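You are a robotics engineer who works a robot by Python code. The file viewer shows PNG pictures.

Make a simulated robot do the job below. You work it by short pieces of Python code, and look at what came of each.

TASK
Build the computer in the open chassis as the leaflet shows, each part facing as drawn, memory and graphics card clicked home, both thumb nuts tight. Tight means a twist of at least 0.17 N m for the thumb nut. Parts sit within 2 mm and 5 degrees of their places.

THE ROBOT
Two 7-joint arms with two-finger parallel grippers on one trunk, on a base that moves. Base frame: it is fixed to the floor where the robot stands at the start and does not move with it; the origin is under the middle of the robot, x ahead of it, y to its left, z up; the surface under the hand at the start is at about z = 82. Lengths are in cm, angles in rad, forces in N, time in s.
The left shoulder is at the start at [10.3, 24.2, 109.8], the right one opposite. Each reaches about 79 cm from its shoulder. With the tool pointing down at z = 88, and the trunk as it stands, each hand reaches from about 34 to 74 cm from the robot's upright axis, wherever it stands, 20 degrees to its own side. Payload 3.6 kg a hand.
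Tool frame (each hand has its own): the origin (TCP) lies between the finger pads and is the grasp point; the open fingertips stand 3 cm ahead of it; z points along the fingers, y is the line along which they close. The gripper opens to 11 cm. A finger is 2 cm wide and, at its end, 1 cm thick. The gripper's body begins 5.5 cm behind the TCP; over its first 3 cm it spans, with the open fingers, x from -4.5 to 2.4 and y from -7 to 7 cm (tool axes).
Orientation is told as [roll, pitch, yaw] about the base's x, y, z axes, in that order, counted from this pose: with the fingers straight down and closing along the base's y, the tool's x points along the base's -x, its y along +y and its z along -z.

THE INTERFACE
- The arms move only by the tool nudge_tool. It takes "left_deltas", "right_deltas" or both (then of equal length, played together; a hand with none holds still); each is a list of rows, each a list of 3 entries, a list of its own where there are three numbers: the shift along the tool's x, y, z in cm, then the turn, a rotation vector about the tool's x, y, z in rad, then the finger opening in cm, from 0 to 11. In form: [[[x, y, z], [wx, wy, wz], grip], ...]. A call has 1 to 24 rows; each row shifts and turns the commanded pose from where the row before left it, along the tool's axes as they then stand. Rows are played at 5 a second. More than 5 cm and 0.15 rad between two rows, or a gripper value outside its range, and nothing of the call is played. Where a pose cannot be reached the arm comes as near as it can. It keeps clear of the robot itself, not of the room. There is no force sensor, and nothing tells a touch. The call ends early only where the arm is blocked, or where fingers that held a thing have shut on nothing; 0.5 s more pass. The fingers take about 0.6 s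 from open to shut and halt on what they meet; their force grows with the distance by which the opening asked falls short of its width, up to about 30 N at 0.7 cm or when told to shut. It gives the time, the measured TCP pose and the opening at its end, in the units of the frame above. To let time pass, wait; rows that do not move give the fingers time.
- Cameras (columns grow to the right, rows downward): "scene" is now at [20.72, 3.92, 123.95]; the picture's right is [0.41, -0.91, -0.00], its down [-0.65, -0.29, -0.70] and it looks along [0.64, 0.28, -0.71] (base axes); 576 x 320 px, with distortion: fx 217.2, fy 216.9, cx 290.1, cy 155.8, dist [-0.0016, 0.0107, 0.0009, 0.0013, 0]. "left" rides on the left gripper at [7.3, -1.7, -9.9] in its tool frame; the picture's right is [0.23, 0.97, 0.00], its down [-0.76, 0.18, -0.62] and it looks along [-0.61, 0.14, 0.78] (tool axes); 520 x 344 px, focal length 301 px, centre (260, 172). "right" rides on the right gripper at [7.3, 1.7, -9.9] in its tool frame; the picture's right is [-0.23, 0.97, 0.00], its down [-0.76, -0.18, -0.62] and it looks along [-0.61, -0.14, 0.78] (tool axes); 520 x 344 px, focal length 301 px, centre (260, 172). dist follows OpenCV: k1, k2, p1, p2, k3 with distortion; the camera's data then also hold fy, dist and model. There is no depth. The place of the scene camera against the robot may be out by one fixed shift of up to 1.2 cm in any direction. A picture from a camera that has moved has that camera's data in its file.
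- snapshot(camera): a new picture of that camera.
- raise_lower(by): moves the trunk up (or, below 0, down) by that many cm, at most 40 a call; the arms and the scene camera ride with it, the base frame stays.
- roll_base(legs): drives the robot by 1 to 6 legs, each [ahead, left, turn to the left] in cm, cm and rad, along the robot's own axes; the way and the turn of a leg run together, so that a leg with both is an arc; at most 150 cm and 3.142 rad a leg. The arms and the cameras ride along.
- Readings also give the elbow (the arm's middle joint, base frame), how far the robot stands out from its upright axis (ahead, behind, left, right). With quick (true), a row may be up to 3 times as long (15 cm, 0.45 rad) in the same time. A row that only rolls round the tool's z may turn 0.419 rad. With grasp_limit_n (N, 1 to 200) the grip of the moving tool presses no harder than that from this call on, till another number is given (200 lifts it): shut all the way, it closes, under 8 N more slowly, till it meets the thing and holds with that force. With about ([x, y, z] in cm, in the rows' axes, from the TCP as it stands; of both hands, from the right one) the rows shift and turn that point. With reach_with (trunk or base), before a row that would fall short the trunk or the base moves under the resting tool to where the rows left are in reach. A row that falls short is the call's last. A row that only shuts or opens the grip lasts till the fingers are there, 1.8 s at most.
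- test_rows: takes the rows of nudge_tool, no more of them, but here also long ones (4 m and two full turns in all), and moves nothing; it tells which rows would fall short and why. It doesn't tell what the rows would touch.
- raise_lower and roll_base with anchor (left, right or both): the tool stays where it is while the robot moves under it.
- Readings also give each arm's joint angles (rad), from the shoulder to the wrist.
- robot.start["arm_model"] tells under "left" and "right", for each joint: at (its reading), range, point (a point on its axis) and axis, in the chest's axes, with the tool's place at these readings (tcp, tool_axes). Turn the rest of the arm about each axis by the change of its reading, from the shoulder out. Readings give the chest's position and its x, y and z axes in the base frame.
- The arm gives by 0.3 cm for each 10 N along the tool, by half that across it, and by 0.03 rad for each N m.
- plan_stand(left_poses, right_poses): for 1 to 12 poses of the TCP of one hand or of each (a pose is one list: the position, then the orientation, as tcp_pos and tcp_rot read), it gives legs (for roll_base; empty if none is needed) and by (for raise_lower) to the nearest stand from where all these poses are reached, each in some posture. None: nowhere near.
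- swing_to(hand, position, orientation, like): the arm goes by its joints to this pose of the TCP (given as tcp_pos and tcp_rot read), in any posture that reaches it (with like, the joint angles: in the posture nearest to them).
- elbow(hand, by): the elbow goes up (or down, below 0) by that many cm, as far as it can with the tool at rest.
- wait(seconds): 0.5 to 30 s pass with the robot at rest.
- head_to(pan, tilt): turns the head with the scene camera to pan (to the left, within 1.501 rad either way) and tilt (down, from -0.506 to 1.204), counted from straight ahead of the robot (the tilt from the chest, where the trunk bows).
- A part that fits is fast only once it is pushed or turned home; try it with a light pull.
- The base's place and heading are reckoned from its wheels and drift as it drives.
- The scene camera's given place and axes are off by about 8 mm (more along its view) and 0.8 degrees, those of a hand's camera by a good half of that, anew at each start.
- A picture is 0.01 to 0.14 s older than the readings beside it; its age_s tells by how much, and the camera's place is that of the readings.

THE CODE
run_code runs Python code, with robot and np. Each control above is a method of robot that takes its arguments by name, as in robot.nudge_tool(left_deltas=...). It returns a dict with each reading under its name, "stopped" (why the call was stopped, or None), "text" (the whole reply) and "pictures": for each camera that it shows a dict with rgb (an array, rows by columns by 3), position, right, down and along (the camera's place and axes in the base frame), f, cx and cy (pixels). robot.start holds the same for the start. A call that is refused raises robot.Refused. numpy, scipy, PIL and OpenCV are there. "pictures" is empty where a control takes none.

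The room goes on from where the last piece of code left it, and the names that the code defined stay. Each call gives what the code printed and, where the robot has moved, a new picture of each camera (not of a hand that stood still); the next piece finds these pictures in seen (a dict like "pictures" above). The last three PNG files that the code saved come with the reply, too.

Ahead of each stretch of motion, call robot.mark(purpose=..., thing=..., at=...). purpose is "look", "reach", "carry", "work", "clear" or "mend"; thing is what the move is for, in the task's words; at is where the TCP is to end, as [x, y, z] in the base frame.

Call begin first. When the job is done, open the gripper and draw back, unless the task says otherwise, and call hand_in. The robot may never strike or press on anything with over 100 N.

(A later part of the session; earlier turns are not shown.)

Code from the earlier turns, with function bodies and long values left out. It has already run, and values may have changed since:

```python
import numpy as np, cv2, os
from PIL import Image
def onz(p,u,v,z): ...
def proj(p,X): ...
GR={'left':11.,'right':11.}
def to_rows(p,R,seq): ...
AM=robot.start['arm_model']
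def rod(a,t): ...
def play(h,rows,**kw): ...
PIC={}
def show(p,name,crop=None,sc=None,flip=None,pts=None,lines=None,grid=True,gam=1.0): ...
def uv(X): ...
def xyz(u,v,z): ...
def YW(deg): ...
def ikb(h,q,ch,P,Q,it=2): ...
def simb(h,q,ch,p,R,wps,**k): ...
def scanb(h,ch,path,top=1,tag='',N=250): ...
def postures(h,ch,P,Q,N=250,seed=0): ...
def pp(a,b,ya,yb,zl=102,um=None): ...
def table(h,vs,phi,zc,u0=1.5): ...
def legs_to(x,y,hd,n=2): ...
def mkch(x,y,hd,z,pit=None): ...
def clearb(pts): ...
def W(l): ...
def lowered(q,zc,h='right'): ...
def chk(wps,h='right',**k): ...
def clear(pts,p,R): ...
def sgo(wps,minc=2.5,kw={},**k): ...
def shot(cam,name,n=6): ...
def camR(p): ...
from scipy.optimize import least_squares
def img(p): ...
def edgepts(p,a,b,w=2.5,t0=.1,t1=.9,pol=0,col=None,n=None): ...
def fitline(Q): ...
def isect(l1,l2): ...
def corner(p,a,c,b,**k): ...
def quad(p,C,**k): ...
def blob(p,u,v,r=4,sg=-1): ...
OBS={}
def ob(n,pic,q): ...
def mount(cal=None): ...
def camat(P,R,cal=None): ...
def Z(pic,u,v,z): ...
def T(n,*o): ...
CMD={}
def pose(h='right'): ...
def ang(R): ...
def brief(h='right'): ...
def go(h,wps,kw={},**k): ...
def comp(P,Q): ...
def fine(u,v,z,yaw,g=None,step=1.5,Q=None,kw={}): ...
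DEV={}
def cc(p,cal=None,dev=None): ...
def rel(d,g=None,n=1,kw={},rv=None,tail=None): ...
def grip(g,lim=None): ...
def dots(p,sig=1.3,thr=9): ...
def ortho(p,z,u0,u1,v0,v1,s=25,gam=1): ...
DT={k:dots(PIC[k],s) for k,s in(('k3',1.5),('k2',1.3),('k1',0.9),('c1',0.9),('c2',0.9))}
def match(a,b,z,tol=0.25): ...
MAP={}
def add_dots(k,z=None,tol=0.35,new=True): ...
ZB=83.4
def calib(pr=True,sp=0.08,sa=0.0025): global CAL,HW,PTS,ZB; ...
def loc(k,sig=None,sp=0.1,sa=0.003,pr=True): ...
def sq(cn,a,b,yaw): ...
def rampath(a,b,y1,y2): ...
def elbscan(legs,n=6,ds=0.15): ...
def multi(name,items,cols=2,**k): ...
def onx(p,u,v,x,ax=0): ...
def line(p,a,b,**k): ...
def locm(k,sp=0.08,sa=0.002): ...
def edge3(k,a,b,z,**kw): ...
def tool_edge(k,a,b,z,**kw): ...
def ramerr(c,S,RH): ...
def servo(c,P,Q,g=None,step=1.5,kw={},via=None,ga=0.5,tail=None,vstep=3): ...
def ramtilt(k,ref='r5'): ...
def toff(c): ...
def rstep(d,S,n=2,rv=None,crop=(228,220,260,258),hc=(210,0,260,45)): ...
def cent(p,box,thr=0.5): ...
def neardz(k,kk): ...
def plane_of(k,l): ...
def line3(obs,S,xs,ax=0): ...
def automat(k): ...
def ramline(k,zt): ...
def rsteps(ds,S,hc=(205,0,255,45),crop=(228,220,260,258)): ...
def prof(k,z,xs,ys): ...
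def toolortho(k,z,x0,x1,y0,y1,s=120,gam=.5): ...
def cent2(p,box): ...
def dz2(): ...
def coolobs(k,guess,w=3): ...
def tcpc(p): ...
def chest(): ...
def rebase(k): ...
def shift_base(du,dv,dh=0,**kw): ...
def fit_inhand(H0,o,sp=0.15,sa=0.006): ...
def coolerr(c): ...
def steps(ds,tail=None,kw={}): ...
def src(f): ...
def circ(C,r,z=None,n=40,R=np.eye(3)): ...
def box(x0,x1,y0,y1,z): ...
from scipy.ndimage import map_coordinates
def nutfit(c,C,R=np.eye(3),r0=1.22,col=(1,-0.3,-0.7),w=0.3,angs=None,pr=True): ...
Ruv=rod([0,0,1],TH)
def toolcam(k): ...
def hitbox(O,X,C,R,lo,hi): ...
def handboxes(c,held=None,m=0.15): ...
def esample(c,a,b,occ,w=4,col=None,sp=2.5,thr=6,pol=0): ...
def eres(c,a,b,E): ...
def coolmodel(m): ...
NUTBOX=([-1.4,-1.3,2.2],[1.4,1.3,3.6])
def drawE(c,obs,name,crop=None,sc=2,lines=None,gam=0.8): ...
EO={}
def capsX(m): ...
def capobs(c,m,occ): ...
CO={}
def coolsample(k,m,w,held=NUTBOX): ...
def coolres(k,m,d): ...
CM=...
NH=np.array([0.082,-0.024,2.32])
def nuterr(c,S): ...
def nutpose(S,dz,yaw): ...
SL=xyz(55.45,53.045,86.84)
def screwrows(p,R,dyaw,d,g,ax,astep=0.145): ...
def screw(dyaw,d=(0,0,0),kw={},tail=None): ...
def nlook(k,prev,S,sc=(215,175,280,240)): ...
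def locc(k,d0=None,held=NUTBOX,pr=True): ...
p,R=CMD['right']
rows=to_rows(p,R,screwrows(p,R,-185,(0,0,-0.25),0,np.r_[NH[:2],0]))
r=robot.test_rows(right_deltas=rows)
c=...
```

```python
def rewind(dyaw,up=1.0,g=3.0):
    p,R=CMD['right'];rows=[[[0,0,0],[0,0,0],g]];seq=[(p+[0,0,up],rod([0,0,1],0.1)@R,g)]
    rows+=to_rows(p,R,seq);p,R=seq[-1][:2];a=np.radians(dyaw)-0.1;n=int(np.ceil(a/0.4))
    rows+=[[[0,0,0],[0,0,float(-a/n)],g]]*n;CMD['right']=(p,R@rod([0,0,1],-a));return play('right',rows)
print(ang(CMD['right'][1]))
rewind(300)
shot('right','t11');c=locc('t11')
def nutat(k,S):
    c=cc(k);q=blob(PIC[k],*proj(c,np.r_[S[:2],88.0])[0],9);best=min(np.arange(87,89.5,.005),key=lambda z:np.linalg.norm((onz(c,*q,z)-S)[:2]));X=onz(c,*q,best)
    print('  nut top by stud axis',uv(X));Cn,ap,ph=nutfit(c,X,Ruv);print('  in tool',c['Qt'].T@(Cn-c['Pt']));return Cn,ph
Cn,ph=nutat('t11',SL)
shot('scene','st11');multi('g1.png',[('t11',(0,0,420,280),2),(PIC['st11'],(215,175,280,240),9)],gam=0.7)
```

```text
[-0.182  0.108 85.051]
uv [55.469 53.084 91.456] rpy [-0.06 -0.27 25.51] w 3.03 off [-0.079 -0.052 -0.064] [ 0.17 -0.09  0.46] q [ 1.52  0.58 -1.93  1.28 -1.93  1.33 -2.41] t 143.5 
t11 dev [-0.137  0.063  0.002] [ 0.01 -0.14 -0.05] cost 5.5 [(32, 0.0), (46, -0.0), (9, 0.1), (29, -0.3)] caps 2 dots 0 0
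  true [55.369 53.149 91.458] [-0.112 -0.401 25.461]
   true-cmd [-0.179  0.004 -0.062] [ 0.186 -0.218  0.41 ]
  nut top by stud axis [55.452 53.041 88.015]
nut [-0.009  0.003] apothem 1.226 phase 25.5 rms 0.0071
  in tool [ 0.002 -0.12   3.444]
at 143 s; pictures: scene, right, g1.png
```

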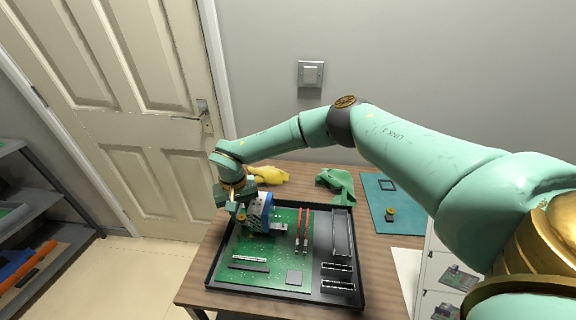

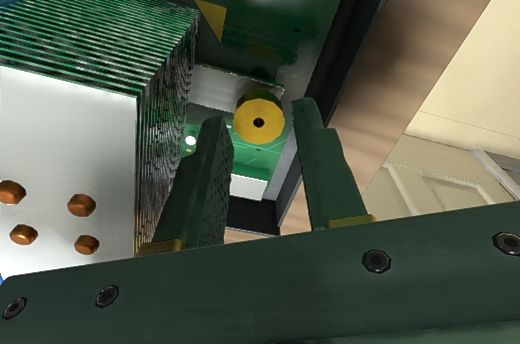

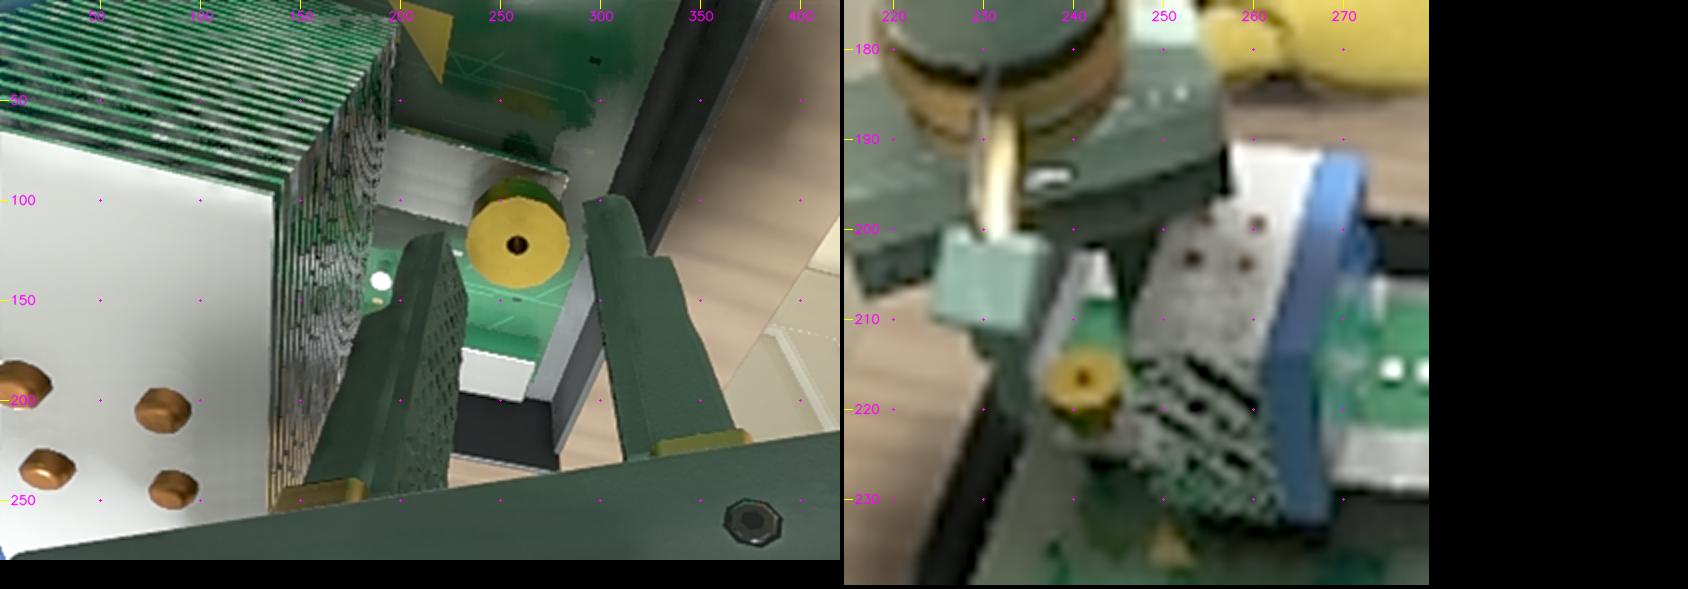

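```python
servo(c,xyz(55.45,53.045,90.55),YW(25.5),step=0.5,tail=0,kw=dict(grasp_limit_n=25))
shot('right','t12');c=locc('t12');Cn,ph=nutat('t12',SL)
```

```text
uv [55.563 52.964 90.406] rpy [-0.11  0.37 25.68] w 2.29 off [-0.065 -0.068 -0.206] [-0.17  0.17  0.38] q [ 1.5   0.57 -1.93  1.25 -1.92  1.31 -2.43] t 144.9 
t12 dev [-0.068  0.061 -0.037] [ 0.01  0.02 -0.17] cost 8.9 [(42, -0.0), (38, 0.5), (26, 0.1)] caps 1 dots 0 0
  true [55.489 53.026 90.369] [-0.092  0.387 25.504]
   true-cmd [-0.139 -0.013 -0.243] [-0.172  0.188  0.209]
  nut top by stud axis [55.461 52.996 88.025]
nut [-0.007  0.002] apothem 1.208 phase 28.0 rms 0.0091
  in tool [ 0.028 -0.008  2.345]
at 145 s; pictures: scene, right
```

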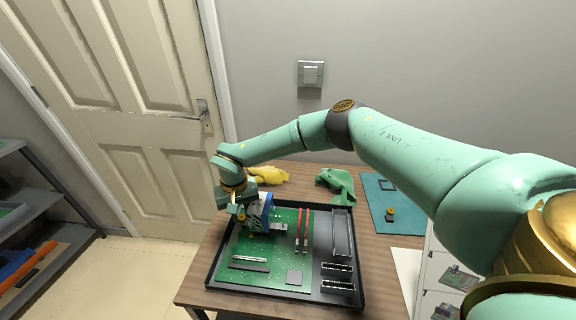

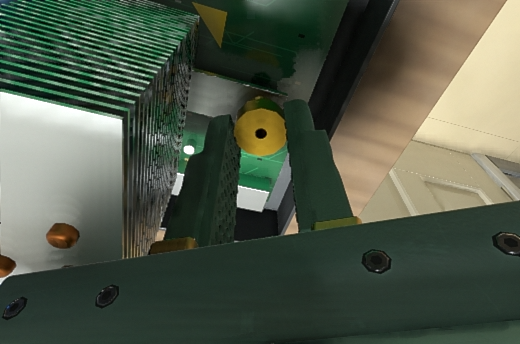

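```python
NH=np.array([0.028,-0.01,2.345])
screw(-150,(0,0,0))
c=nlook('t13','t12',SL)
show(cc('t13'),'g2.png',(200,70,330,180),7,gam=0.6)
```

```text
uv [55.53  52.971 90.474] rpy [  -0.08   -0.33 -124.74] w 2.25 off [-0.07  -0.012 -0.138] [-0.35  0.31 -0.03] q [ 1.35  0.6  -1.66  1.25 -2.16  1.48  0.13] t 149.3 
t13 dev [-0.117  0.062 -0.048] [-0.08 -0.12  0.11] cost 11.4 [(6, 0.2), (10, 1.3)] caps 0 dots 7 13
  true [55.444 53.012 90.426] [   0.064   -0.324 -124.625]
   true-cmd [-0.157  0.021 -0.187] [-0.444  0.164  0.08 ]
  nut bottom - stud tip [-0.008 -0.029 -1.06 ] nut top z 88.08
nut [ 0.064 -0.017] apothem 1.194 phase 23.2 rms 0.0153
at 149 s; pictures: scene, right, g1.png, g2.png
```

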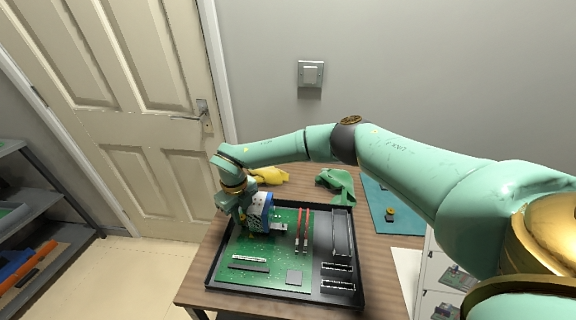

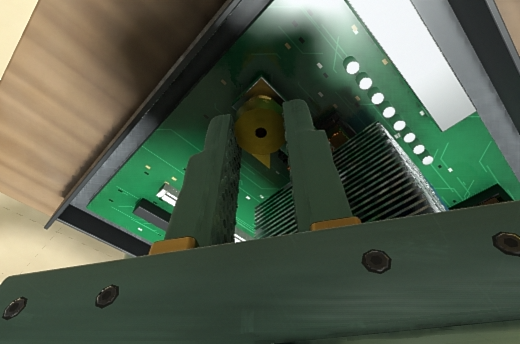

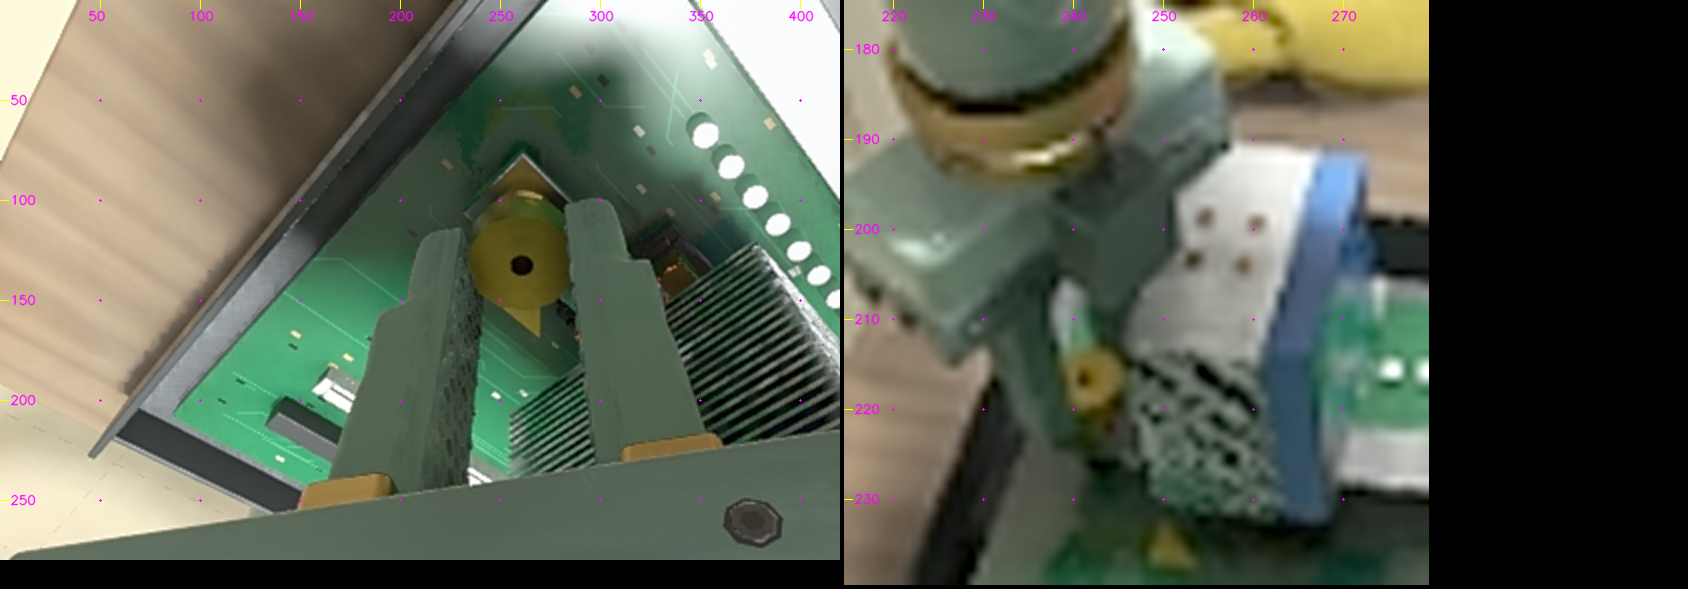

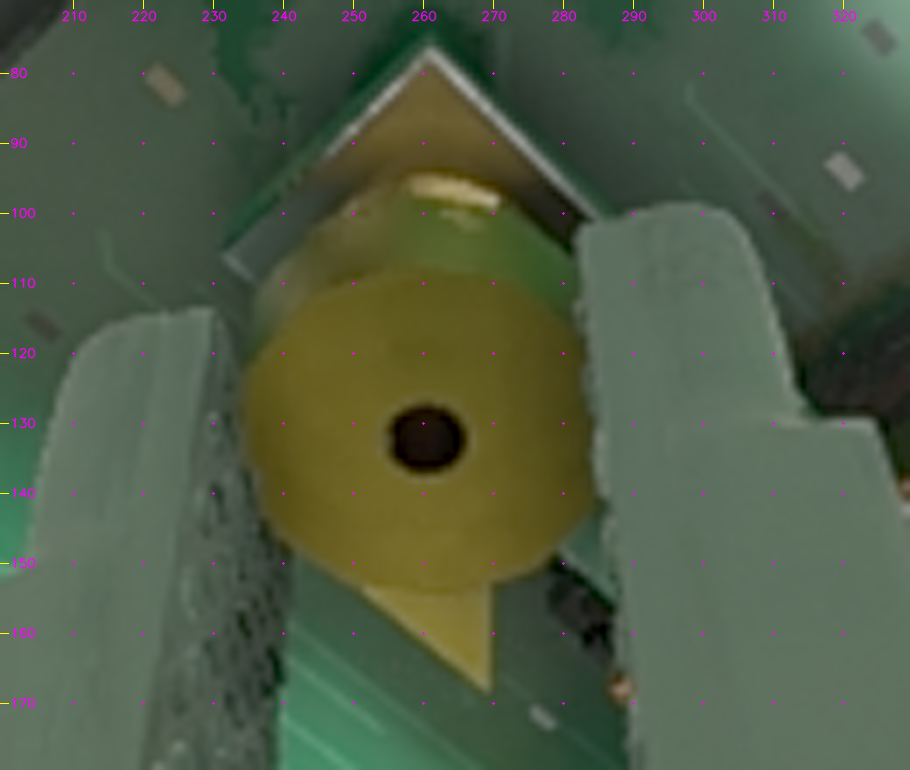

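```python
def nutrect(k,C,s=200,r=1.7):
    c=toolcam(k);g=np.arange(-r,r,1/s);Y,X=np.meshgrid(g,-g);P=np.c_[X.ravel()+C[0],Y.ravel()+C[1],np.full(X.size,C[2])];q=proj(c,P).astype(np.float32)
    o=cv2.remap(c['rgbf'].astype(np.float32),q[:,0].reshape(X.shape),q[:,1].reshape(X.shape),cv2.INTER_CUBIC)
    m=o[int(r*s)-150:int(r*s)+150,int(r*s)-150:int(r*s)+150].mean();o=np.clip(o*(120/m),0,255).astype(np.uint8);return o
an=np.r_[-65:66:2.,115:246:2.]
for k in['t8','t9','t12','t13']:
    for col in[(1,-0.3,-0.7),(1,-1,0),(0.5,0.5,-1)]:
        print(k,col,end=' ');nutfit(toolcam(k),np.array([0.06,-0.015,2.33]),col=col,angs=an,w=0.15)
Image.fromarray(np.vstack([np.hstack([nutrect(k,[.06,-.015,2.33],150) for k in kk]) for kk in(['t8','t9'],['t12','t13'])])).save('g1.png')
```

```text
t8 (1, -0.3, -0.7) nut [0.023 0.003] apothem 1.219 phase 0.2 rms 0.0045
t8 (1, -1, 0) nut [0.02  0.002] apothem 1.221 phase 0.2 rms 0.0045
t8 (0.5, 0.5, -1) nut [0.025 0.004] apothem 1.216 phase 0.3 rms 0.0056
t9 (1, -0.3, -0.7) nut [ 0.017 -0.009] apothem 1.209 phase 2.3 rms 0.0117
t9 (1, -1, 0) nut [ 0.012 -0.002] apothem 1.214 phase 4.2 rms 0.0168
t9 (0.5, 0.5, -1) nut [0.024 0.002] apothem 1.213 phase 2.7 rms 0.0156
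t12 (1, -0.3, -0.7) nut [-0.024  0.016] apothem 1.215 phase 28.6 rms 0.0065
t12 (1, -1, 0) nut [-0.027  0.016] apothem 1.217 phase 28.7 rms 0.0063
t12 (0.5, 0.5, -1) nut [-0.021  0.016] apothem 1.213 phase 28.5 rms 0.0075
t13 (1, -0.3, -0.7) nut [0.015 0.006] apothem 1.199 phase 23.4 rms 0.0087
t13 (1, -1, 0) nut [0.009 0.002] apothem 1.205 phase 23.0 rms 0.0106
t13 (0.5, 0.5, -1) nut [0.019 0.009] apothem 1.196 phase 24.7 rms 0.0095
at 149 s; pictures: g1.png
```

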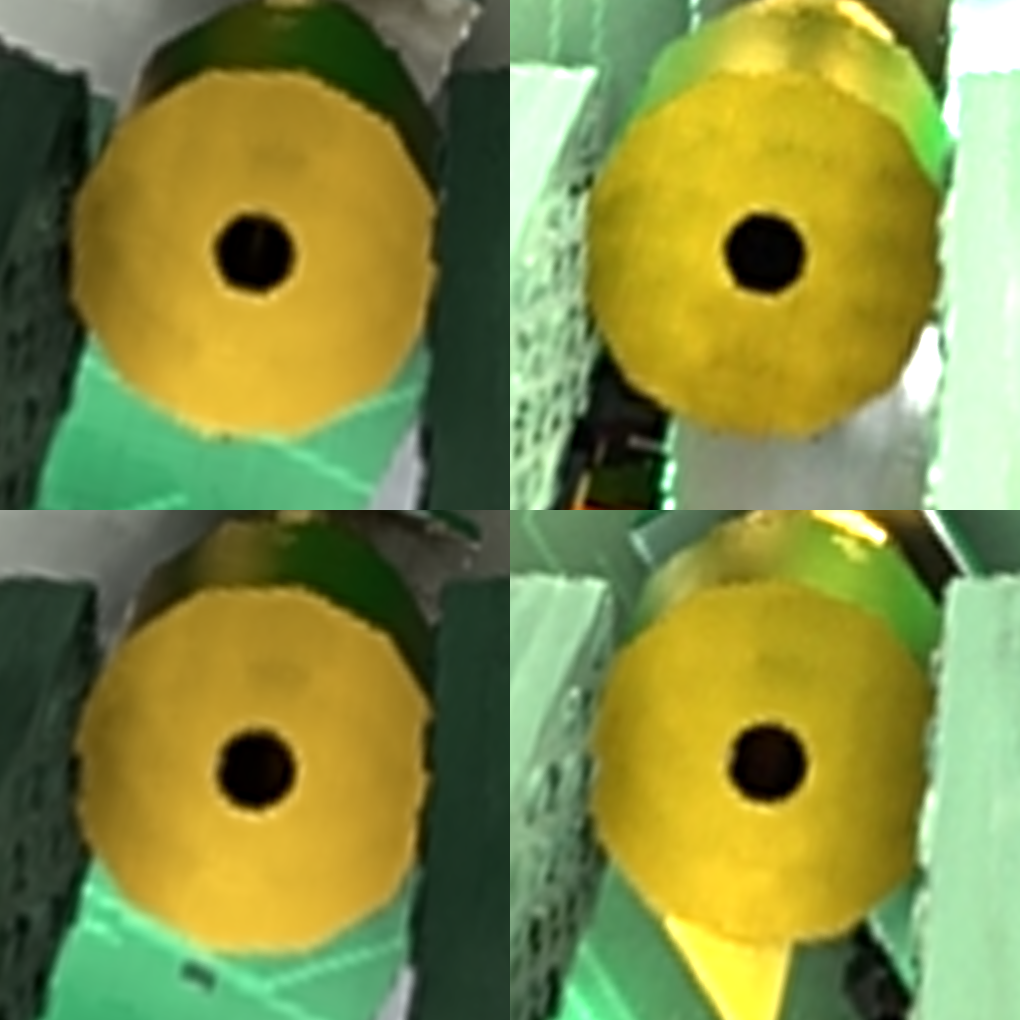

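```python
def nph(k,C=None):
    for col in[(1,-0.3,-0.7),(1,-1,0)]: Cn,ap,ph=nutfit(toolcam(k),np.array([0.06,-0.015,2.33]) if C is None else C,col=col,angs=an,w=0.15)
    y=ang(cc(k)['Qt'])[2];print('   world phase',round((y-ph)%30,1))
screw(-43,(0,0,0))
c=nlook('t14','t13',SL);nph('t13');nph('t14')
Image.fromarray(np.hstack([nutrect(k,[.06,-.015,2.33],150) for k in ['t13','t14']])).save('g2.png')
```

```text
uv [55.611 52.942 90.433] rpy [   0.26   -0.16 -167.57] w 2.25 off [ 0.029 -0.053 -0.179] [-0.35  0.23  0.14] q [ 1.28  0.6  -1.54  1.26 -2.27  1.57  0.84] t 151.0 
t14 dev [-0.126  0.106 -0.026] [-0.03  0.05 -0.15] cost 14.2 [(14, -0.0), (10, -0.0), (29, -0.8), (4, 0.3)] caps 0 dots 3 5
  true [55.473 53.041 90.407] [   0.282   -0.211 -167.712]
   true-cmd [-0.112  0.04  -0.206] [-0.393  0.256 -0.007]
  nut bottom - stud tip [ 0.036 -0.014 -1.079] nut top z 88.061
nut [ 0.061 -0.009] apothem 1.198 phase 22.5 rms 0.0099
nut [0.015 0.006] apothem 1.199 phase 23.4 rms 0.0087
nut [0.009 0.002] apothem 1.205 phase 23.0 rms 0.0106
   world phase 2.4
nut [0.009 0.012] apothem 1.204 phase 23.2 rms 0.0042
nut [0.004 0.011] apothem 1.208 phase 23.1 rms 0.0045
   world phase 19.2
at 151 s; pictures: scene, right, g1.png, g2.png
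```

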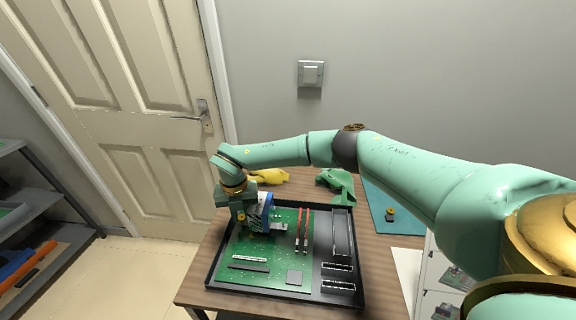

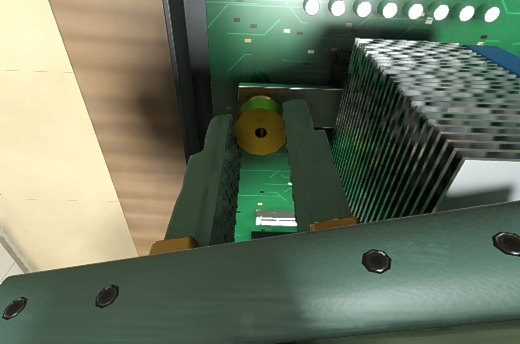

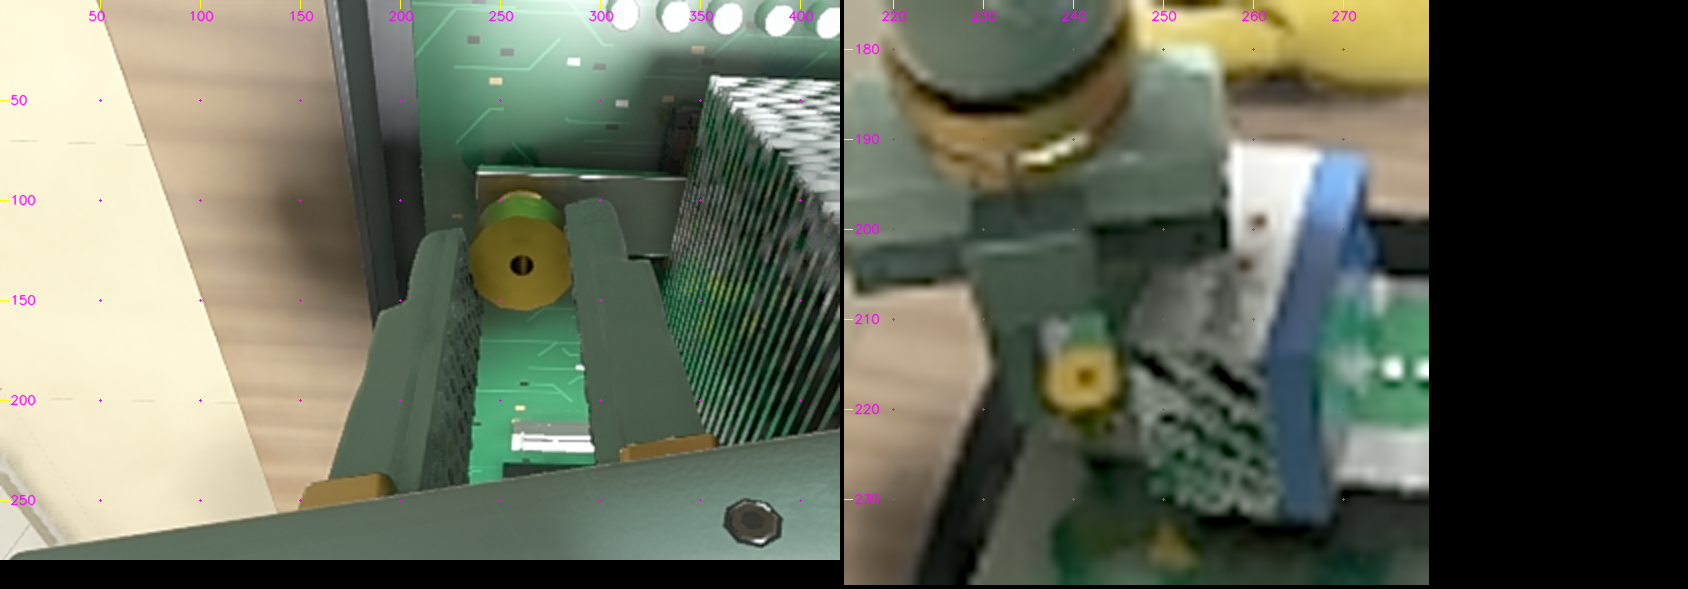

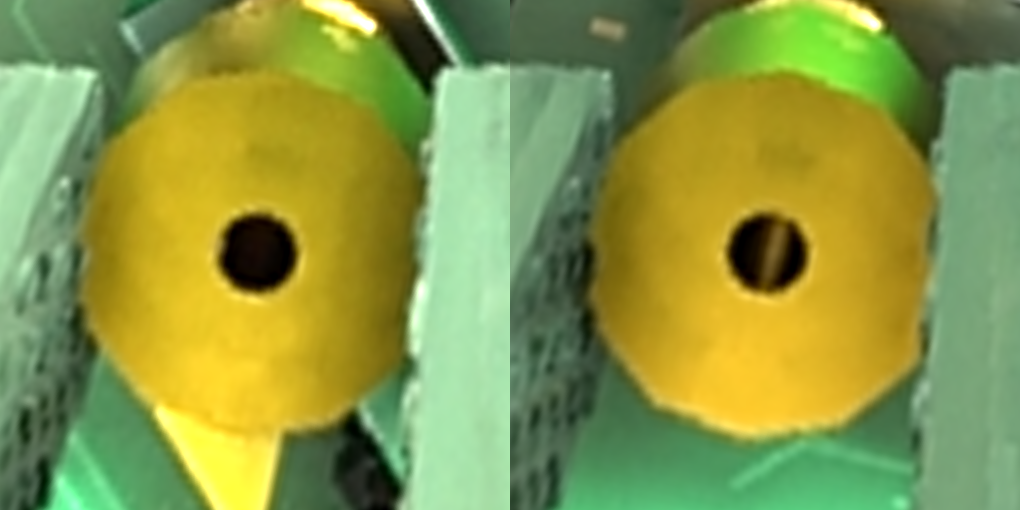

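```python
screw(-115,(0,0,-0.15))
shot('right','t15');c=locc('t15');y_end=ang(c['Qt'])[2];print('expected world phase',(y_end-23.1)%30)
rewind(307)
shot('right','t16');c=locc('t16');Cn,ph=nutat('t16',SL)
shot('scene','st16');multi('g1.png',[('t16',(0,0,420,280),2),(PIC['st16'],(215,175,280,240),9)],gam=0.7)
```

```text
uv [55.666 53.017 90.404] rpy [-0.04  0.37 77.73] w 2.25 off [ 0.062 -0.024 -0.058] [-0.23  0.04  0.44] q [ 1.11  0.57 -1.22  1.25 -2.56  1.77  2.69] t 154.1 
t15 dev [-0.249  0.051 -0.015] [-0.04 -0.08 -0.03] cost 2.4 [(12, 0.1), (33, 0.1), (99, -0.0)] caps 3 dots 2 2
  true [55.437 53.059 90.389] [-0.122  0.392 77.699]
   true-cmd [-0.168  0.01  -0.073] [-0.264 -0.048  0.404]
expected world phase 24.599141747137175
uv [55.706 52.93  91.49 ] rpy [-0.21 -0.11 24.77] w 3.05 off [ 0.102 -0.111  0.028] [-0.01 -0.17  0.47] q [ 1.52  0.58 -1.94  1.28 -1.92  1.33 -2.4 ] t 157.8 
t16 dev [-0.26   0.    -0.067] [ 0.33 -0.19 -0.01] cost 9.2 [(38, 0.1), (46, -0.1), (9, 0.2), (29, -0.3), (5, 0.1)] caps 2 dots 0 0
  true [55.495 53.015 91.424] [ 0.003 -0.416 24.75 ]
   true-cmd [-0.107 -0.031 -0.039] [ 0.336 -0.347  0.455]
  nut top by stud axis [55.443 53.079 87.995]
nut [-0.005  0.001] apothem 1.224 phase 25.5 rms 0.005
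  in tool [0.049 0.083 3.428]
at 158 s; pictures: scene, right, g1.png
```

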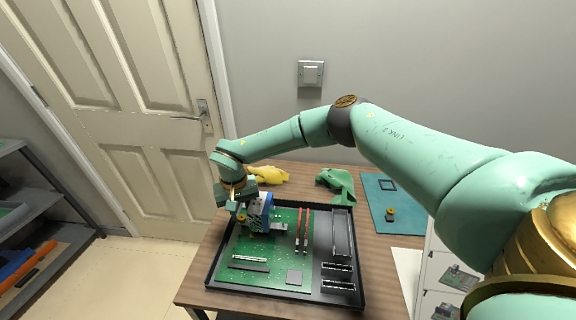

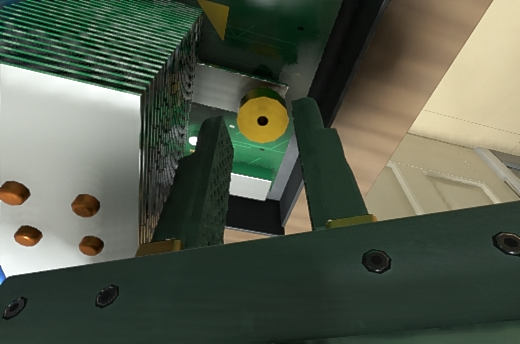

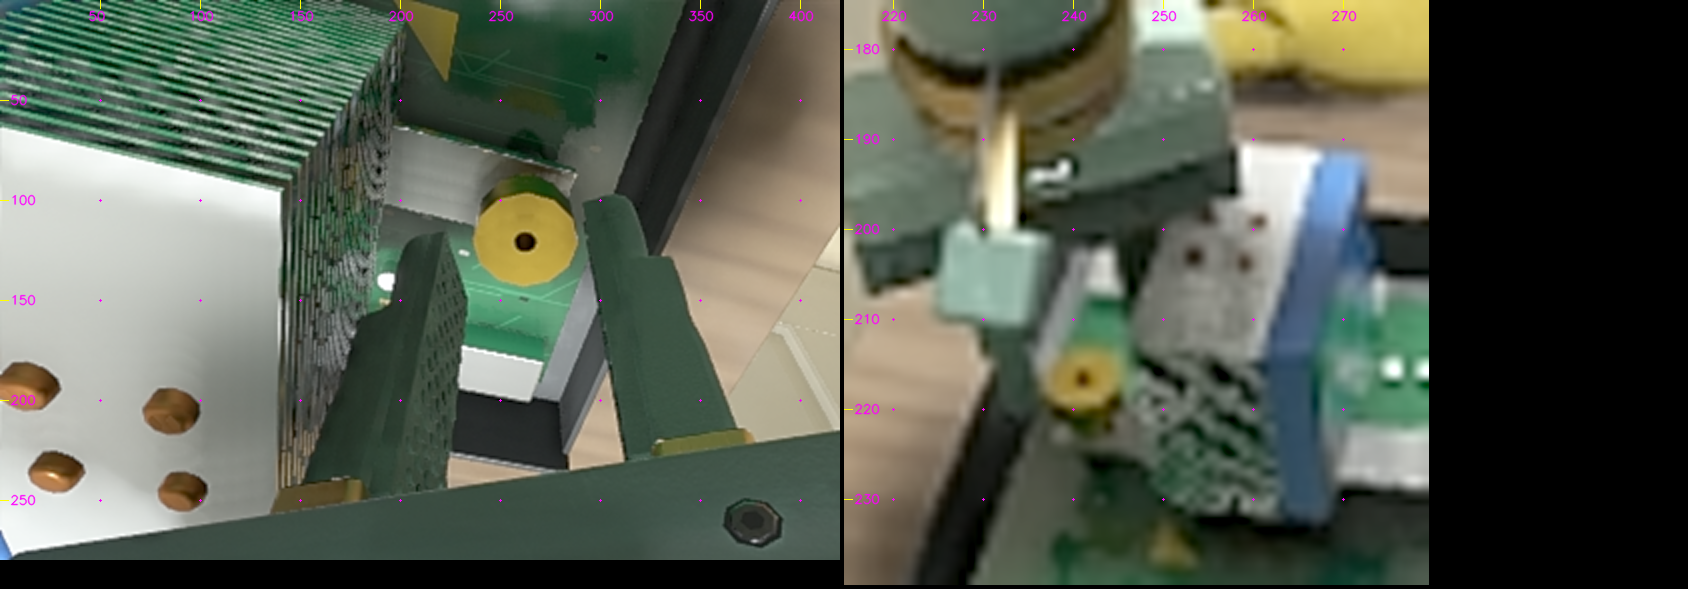

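```python
def shift(a,b,box):
    x0,y0,x1,y1=box;Y,X=np.mgrid[y0:y1,x0:x1].astype(float);A=PIC[a]['rgbf'];B=PIC[b]['rgbf']
    def res(d):
        out=[]
        for ch in range(3):
            u=map_coordinates(A[...,ch],[Y-d[1]/2,X-d[0]/2],order=3);v=map_coordinates(B[...,ch],[Y+d[1]/2,X+d[0]/2],order=3)
            out.append(((u-u.mean())/u.std()-(v-v.mean())/v.std()).ravel())
        return np.concatenate(out)
    s=least_squares(res,[0.01,0.01],loss='soft_l1',f_scale=0.2,diff_step=None,x_scale=1);return np.round(s.x,3),round(np.std(s.fun),3)
print(shift('st11','st16',(238,213,246,221)),shift('st11','st16',(262,206,272,232)),shift('st11','st16',(205,270,260,295)))
s=PIC['st16'];print(proj(s,xyz(55.45,53.05,88))-proj(s,xyz(55.45,53.05,87.9)))
multi('g1.png',[(PIC['st11'],(228,205,255,230),22),(PIC['st16'],(228,205,255,230),22)],gam=0.7)
```

```text
(array([0.016, 0.006]), np.float64(0.135)) (array([ 0.026, -0.038]), np.float64(0.32)) (array([ 0.022, -0.067]), np.float64(0.089))
[[-0.046 -0.204]]
at 158 s; pictures: g1.png
```

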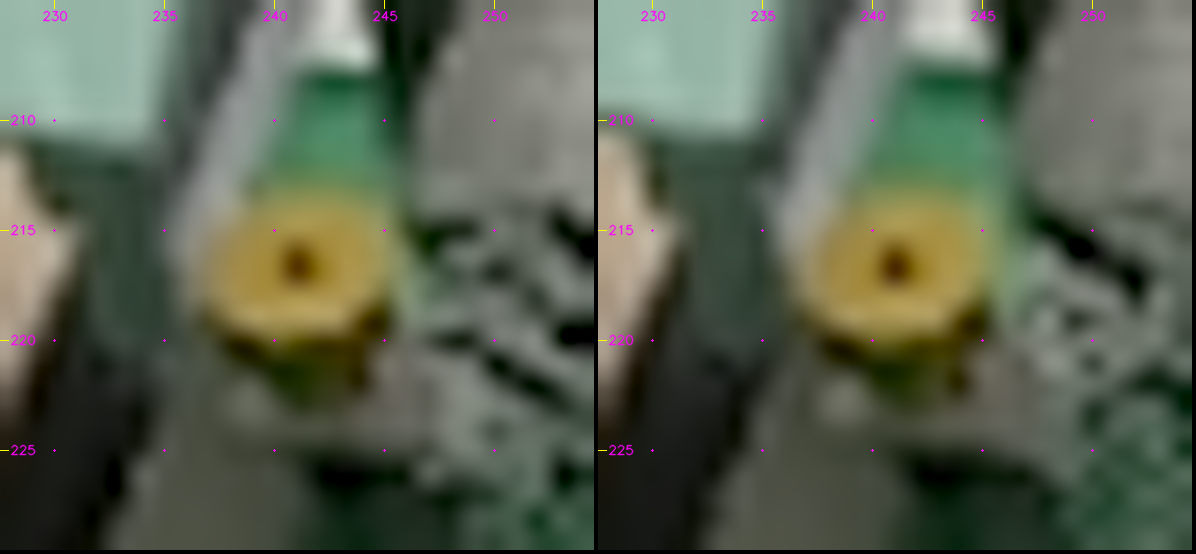

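```python
def roll(dyaw,dz=0,rate=0.3):
    p,R=CMD['right'];rows=[];a=np.radians(dyaw)
    if dz:
        seq=[(p+[0,0,dz],rod([0,0,1],-0.12)@R,GR['right'])];rows=to_rows(p,R,seq);p,R=seq[-1][:2];a+=0.12
    n=int(np.ceil(abs(a)/rate));rows+=[[[0,0,0],[0,0,float(-a/n)],float(GR['right'])]]*n;CMD['right']=(p,R@rod([0,0,1],-a));return play('right',rows)
servo(c,xyz(55.45,53.05,90.55),YW(25.5),step=0.5,tail=0)
shot('right','t17');c=locc('t17');Cn,ph=nutat('t17',SL);nph('t17')
roll(-193,-0.2)
shot('right','t18');c=locc('t18');Cn,ph=nutat('t18',SL);nph('t18');shot('scene','st18')
print(shift('st14','st18',(238,213,246,221)),shift('st14','st18',(205,270,260,295)))
Image.fromarray(np.hstack([nutrect(k,[.06,-.015,2.33],150) for k in ['t17','t18']])).save('g2.png')
```

```text
uv [55.681 53.054 90.456] rpy [-0.44  0.06 25.56] w 2.3 off [ 0.122 -0.022 -0.133] [-0.27 -0.32  0.28] q [ 1.51  0.56 -1.94  1.25 -1.92  1.32 -2.43] t 159.1 
t17 dev [-0.156  0.042  0.033] [-0.01 -0.15 -0.16] cost 7.8 [(39, 0.1), (39, -0.3), (4, 0.1), (26, -0.2)] caps 1 dots 0 1
  true [55.564 53.092 90.489] [-0.518 -0.069 25.399]
   true-cmd [ 0.004  0.017 -0.1  ] [-0.256 -0.48   0.127]
  nut top by stud axis [55.461 52.998 87.94 ]
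nut [0.002 0.003] apothem 1.213 phase 25.2 rms 0.01
  in tool [ 0.134 -0.016  2.549]
nut [0.164 0.021] apothem 1.199 phase 0.1 rms 0.014
nut [0.164 0.019] apothem 1.199 phase 30.0 rms 0.014
   world phase 25.4
uv [55.587 53.096 90.493] rpy [   0.5    -0.22 -167.45] w 2.26 off [0.028 0.02  0.105] [-0.4  -0.1   0.28] q [ 1.28  0.6  -1.55  1.24 -2.26  1.56  0.83] t 162.0 
t18 dev [-0.121 -0.013 -0.069] [-0.1   0.07 -0.15] cost 17.9 [(14, -0.0), (9, -0.0), (29, -0.6), (5, 0.4)] caps 0 dots 3 5
  true [55.447 53.056 90.424] [   0.588   -0.309 -167.606]
   true-cmd [-0.111 -0.025  0.036] [-0.503 -0.05   0.124]
  nut top by stud axis [55.45  53.046 87.825]
nut [-0.007  0.008] apothem 1.217 phase 6.6 rms 0.0101
  in tool [ 0.011 -0.025  2.599]
nut [0.107 0.03 ] apothem 1.193 phase 6.2 rms 0.004
nut [0.101 0.029] apothem 1.198 phase 6.6 rms 0.0053
   world phase 5.8
(array([-0.085,  0.253]), np.float64(0.327)) (array([-0.041, -0.024]), np.float64(0.073))
at 162 s; pictures: scene, right, g2.png
```

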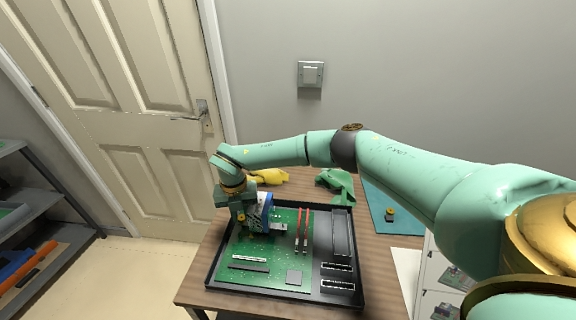

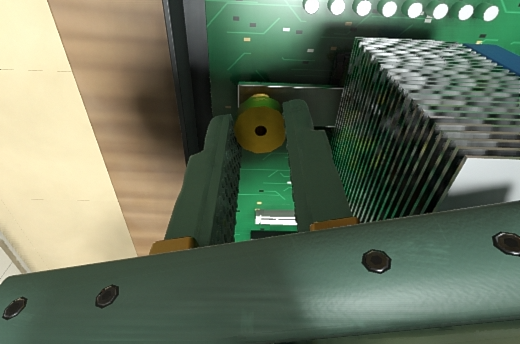

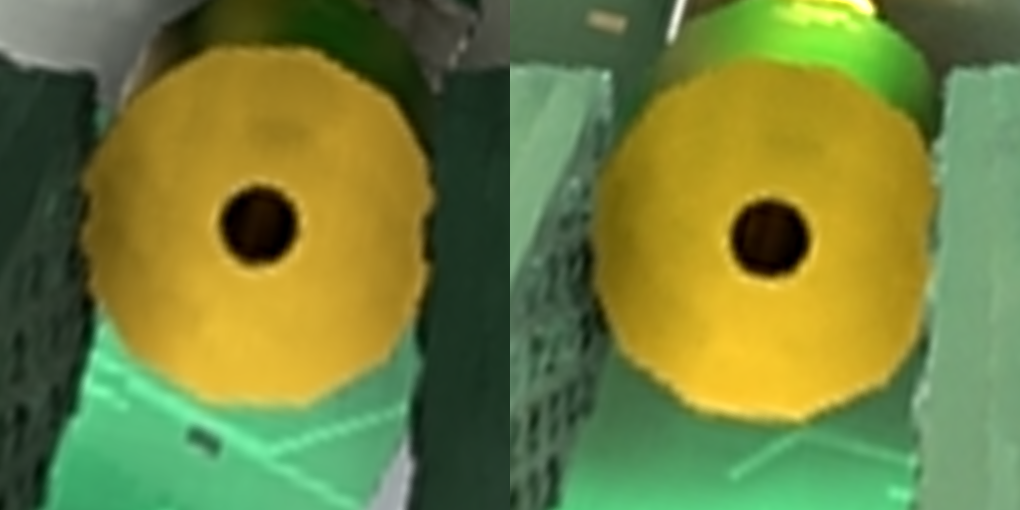

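```python
roll(-20,0,0.18)
shot('right','t19');c=locc('t19');Cn,ph=nutat('t19',SL);nph('t19');shot('scene','st19')
print(shift('st14','st19',(238,213,246,221)),shift('st14','st19',(205,270,260,295)))
Image.fromarray(np.hstack([nutrect(k,[.06,-.015,2.33],150) for k in ['t18','t19']])).save('g2.png')
```

```text
uv [55.474 52.988 90.518] rpy [  0.54  -0.18 172.77] w 2.26 off [-0.084 -0.087  0.129] [-0.38  0.05  0.5 ] q [ 1.26  0.59 -1.5   1.24 -2.3   1.59  1.16] t 162.7 
t19 dev [-0.049  0.061 -0.127] [-0.03  0.08 -0.  ] cost 3.4 [(33, -0.0), (27, 0.1), (32, 0.0)] caps 0 dots 4 4
  true [55.403 53.041 90.39 ] [  0.587  -0.26  172.769]
   true-cmd [-0.154 -0.043  0.002] [-0.418  0.113  0.498]
  nut top by stud axis [55.436 53.008 87.855]
nut [-0.004  0.021] apothem 1.214 phase 16.3 rms 0.0098
  in tool [ 0.042 -0.018  2.535]
nut [0.101 0.028] apothem 1.197 phase 6.4 rms 0.0062
nut [0.095 0.028] apothem 1.202 phase 6.7 rms 0.0065
   world phase 16.1
(array([-0.016,  0.412]), np.float64(0.927)) (array([-0.05 ,  0.003]), np.float64(0.064))
at 163 s; pictures: scene, right, g2.png
```

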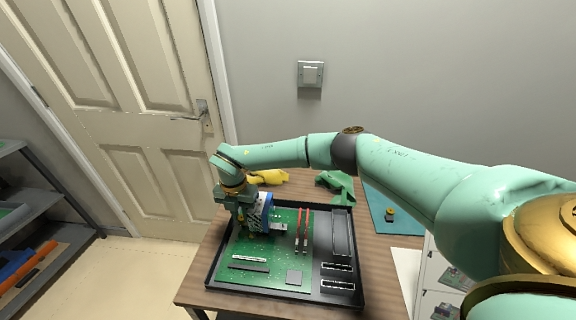

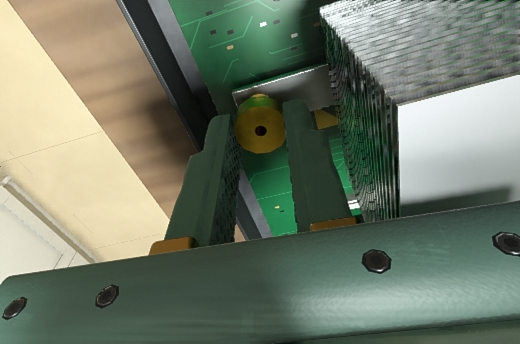

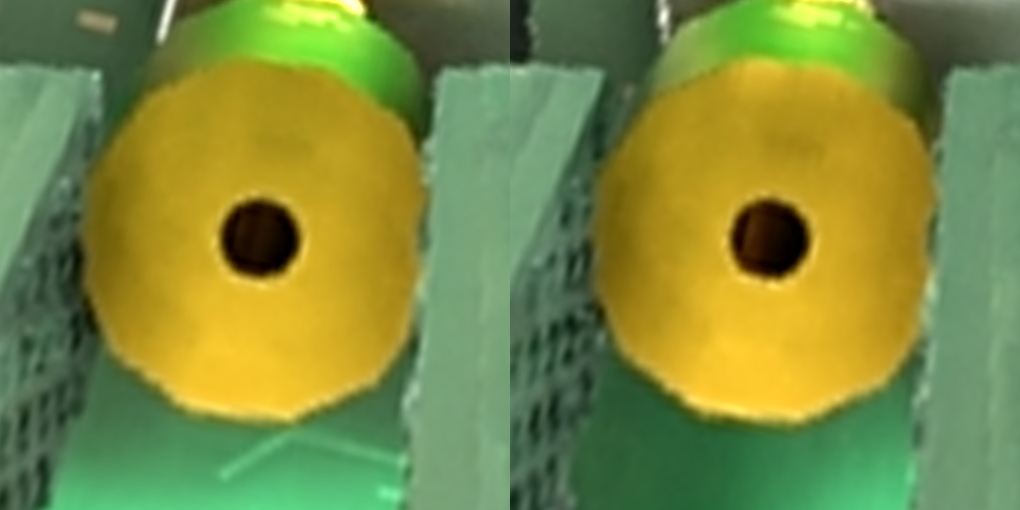

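```python
roll(-108,0,0.3)
shot('right','t20');c=locc('t20');y_end=ang(c['Qt'])[2];print('expected world phase',(y_end-6.5)%30)
rewind(323.5,up=1.05)
shot('right','t21');c=locc('t21');Cn,ph=nutat('t21',SL)
shot('scene','st21');print(shift('st16','st21',(238,213,246,221)),shift('st16','st21',(205,270,260,295)))
multi('g1.png',[(PIC['st16'],(228,205,255,230),22),(PIC['st21'],(228,205,255,230),22)],gam=0.7)
```

```text
uv [55.629 53.071 90.495] rpy [ 0.17  0.31 64.51] w 2.24 off [ 0.07  -0.005  0.106] [-0.07  0.09  0.24] q [ 1.09  0.56 -1.19  1.24 -2.58  1.78  2.91] t 164.4 
t20 dev [-0.147  0.032 -0.101] [ 0.02  0.02 -0.01] cost 3.4 [(12, 0.0), (24, 0.0), (85, 0.0)] caps 3 dots 0 0
  true [55.476 53.108 90.394] [ 0.204  0.307 64.504]
   true-cmd [-0.085  0.028  0.005] [-0.059  0.114  0.231]
expected world phase 28.004018270476394
uv [55.712 53.115 91.464] rpy [-0.19  0.09 28.33] w 3.01 off [0.154 0.039 0.026] [-0.05 -0.19  0.56] q [ 1.52  0.57 -1.95  1.26 -1.91  1.32 -2.48] t 168.3 
t21 dev [-0.266  0.016 -0.108] [-0.   -0.16 -0.06] cost 4.8 [(42, 0.1), (49, -0.0), (10, 0.3), (29, -0.4)] caps 2 dots 0 1
  true [55.489 53.13  91.356] [-0.264 -0.054 28.276]
   true-cmd [-0.072  0.051 -0.082] [-0.034 -0.359  0.504]
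  nut top by stud axis [55.455 53.027 87.875]
nut [-0.002  0.003] apothem 1.224 phase 28.4 rms 0.0072
  in tool [ 0.083 -0.054  3.481]
(array([0.083, 0.462]), np.float64(0.277)) (array([-0.012,  0.125]), np.float64(0.116))
at 168 s; pictures: scene, right, g1.png
```

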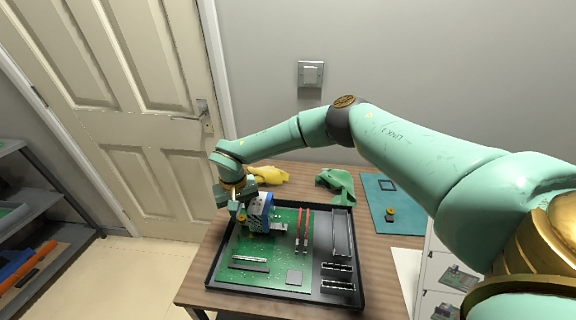

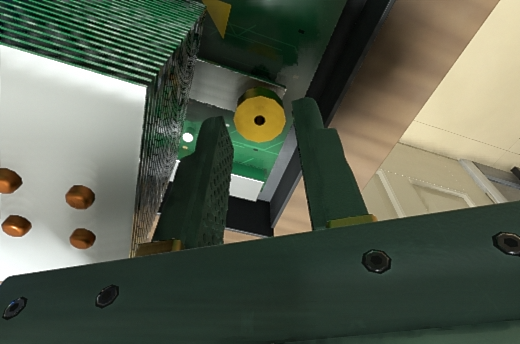

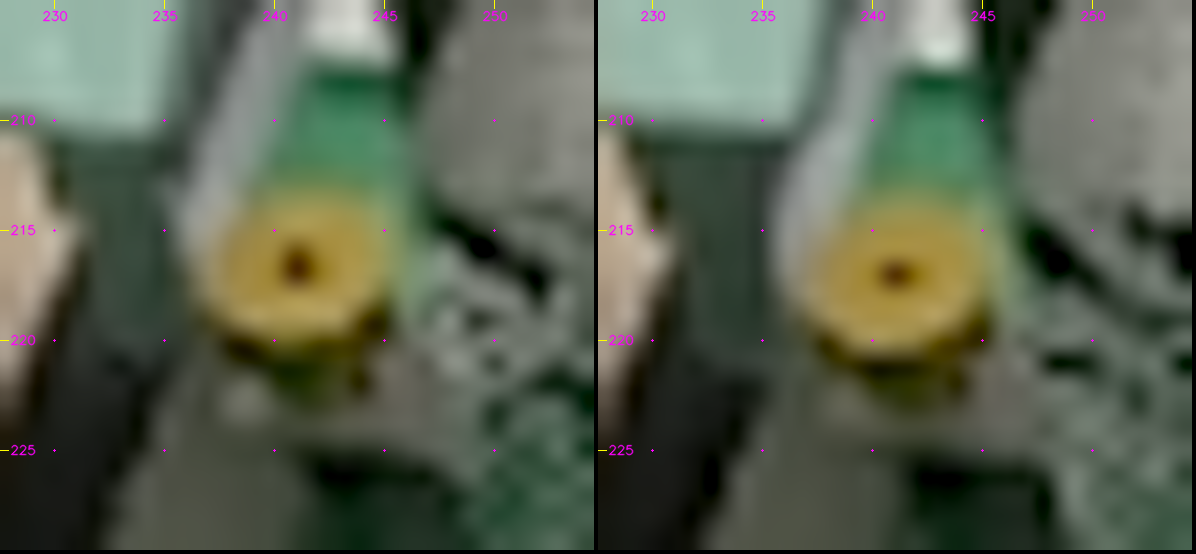

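```python
servo(c,xyz(55.44,53.05,90.45),YW(28.4),step=0.5,tail=0)
shot('right','t22');c=locc('t22');Cn,ph=nutat('t22',SL);nph('t22')
roll(-193,-0.1)
shot('right','t23');c=locc('t23');Cn,ph=nutat('t23',SL);nph('t23');shot('scene','st23')
print(shift('st18','st23',(238,213,246,221)),shift('st18','st23',(205,270,260,295)))
Image.fromarray(np.hstack([nutrect(k,[.06,-.015,2.33],150) for k in ['t22','t23']])).save('g2.png')
```

```text
uv [55.674 53.024 90.397] rpy [-0.16  0.45 28.6 ] w 2.31 off [ 0.165  0.029 -0.135] [-0.38  0.15  0.46] q [ 1.5   0.57 -1.94  1.24 -1.91  1.31 -2.48] t 169.8 
t22 dev [-0.302  0.006  0.018] [-0.02 -0.14 -0.04] cost 6.4 [(48, 0.1), (39, -0.2), (25, -0.2)] caps 1 dots 0 1
  true [55.41  53.026 90.415] [-0.24   0.333 28.56 ]
   true-cmd [-0.101  0.025 -0.118] [-0.395 -0.019  0.414]
  nut top by stud axis [55.456 53.021 87.865]
nut [-0.004  0.001] apothem 1.217 phase 28.9 rms 0.0111
  in tool [-0.05  -0.013  2.55 ]
nut [0.019 0.04 ] apothem 1.201 phase 0.5 rms 0.0073
nut [0.014 0.041] apothem 1.204 phase 0.7 rms 0.0068
   world phase 27.9
uv [55.594 52.975 90.349] rpy [  -0.03   -0.15 -164.51] w 2.23 off [ 0.085 -0.021 -0.083] [-0.06 -0.03  0.34] q [ 1.28  0.61 -1.54  1.26 -2.26  1.56  0.78] t 172.7 
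t23 dev [-0.034  0.045  0.113] [ 0.03  0.14 -0.08] cost 13.4 [(14, -0.1), (6, -0.0), (25, 0.3), (5, 0.4)] caps 0 dots 2 4
  true [55.524 53.028 90.462] [  -0.095   -0.268 -164.595]
   true-cmd [0.013 0.034 0.03 ] [-0.031  0.108  0.257]
  nut top by stud axis [55.451 53.04  87.835]
nut [-0.009  0.005] apothem 1.22 phase 22.5 rms 0.0109
  in tool [-0.061 -0.033  2.628]
nut [0.053 0.027] apothem 1.193 phase 23.6 rms 0.0041
nut [0.048 0.025] apothem 1.199 phase 23.0 rms 0.0059
   world phase 22.4
(array([0.348, 0.11 ]), np.float64(0.328)) (array([0.131, 0.065]), np.float64(0.101))
at 173 s; pictures: scene, right, g2.png
```

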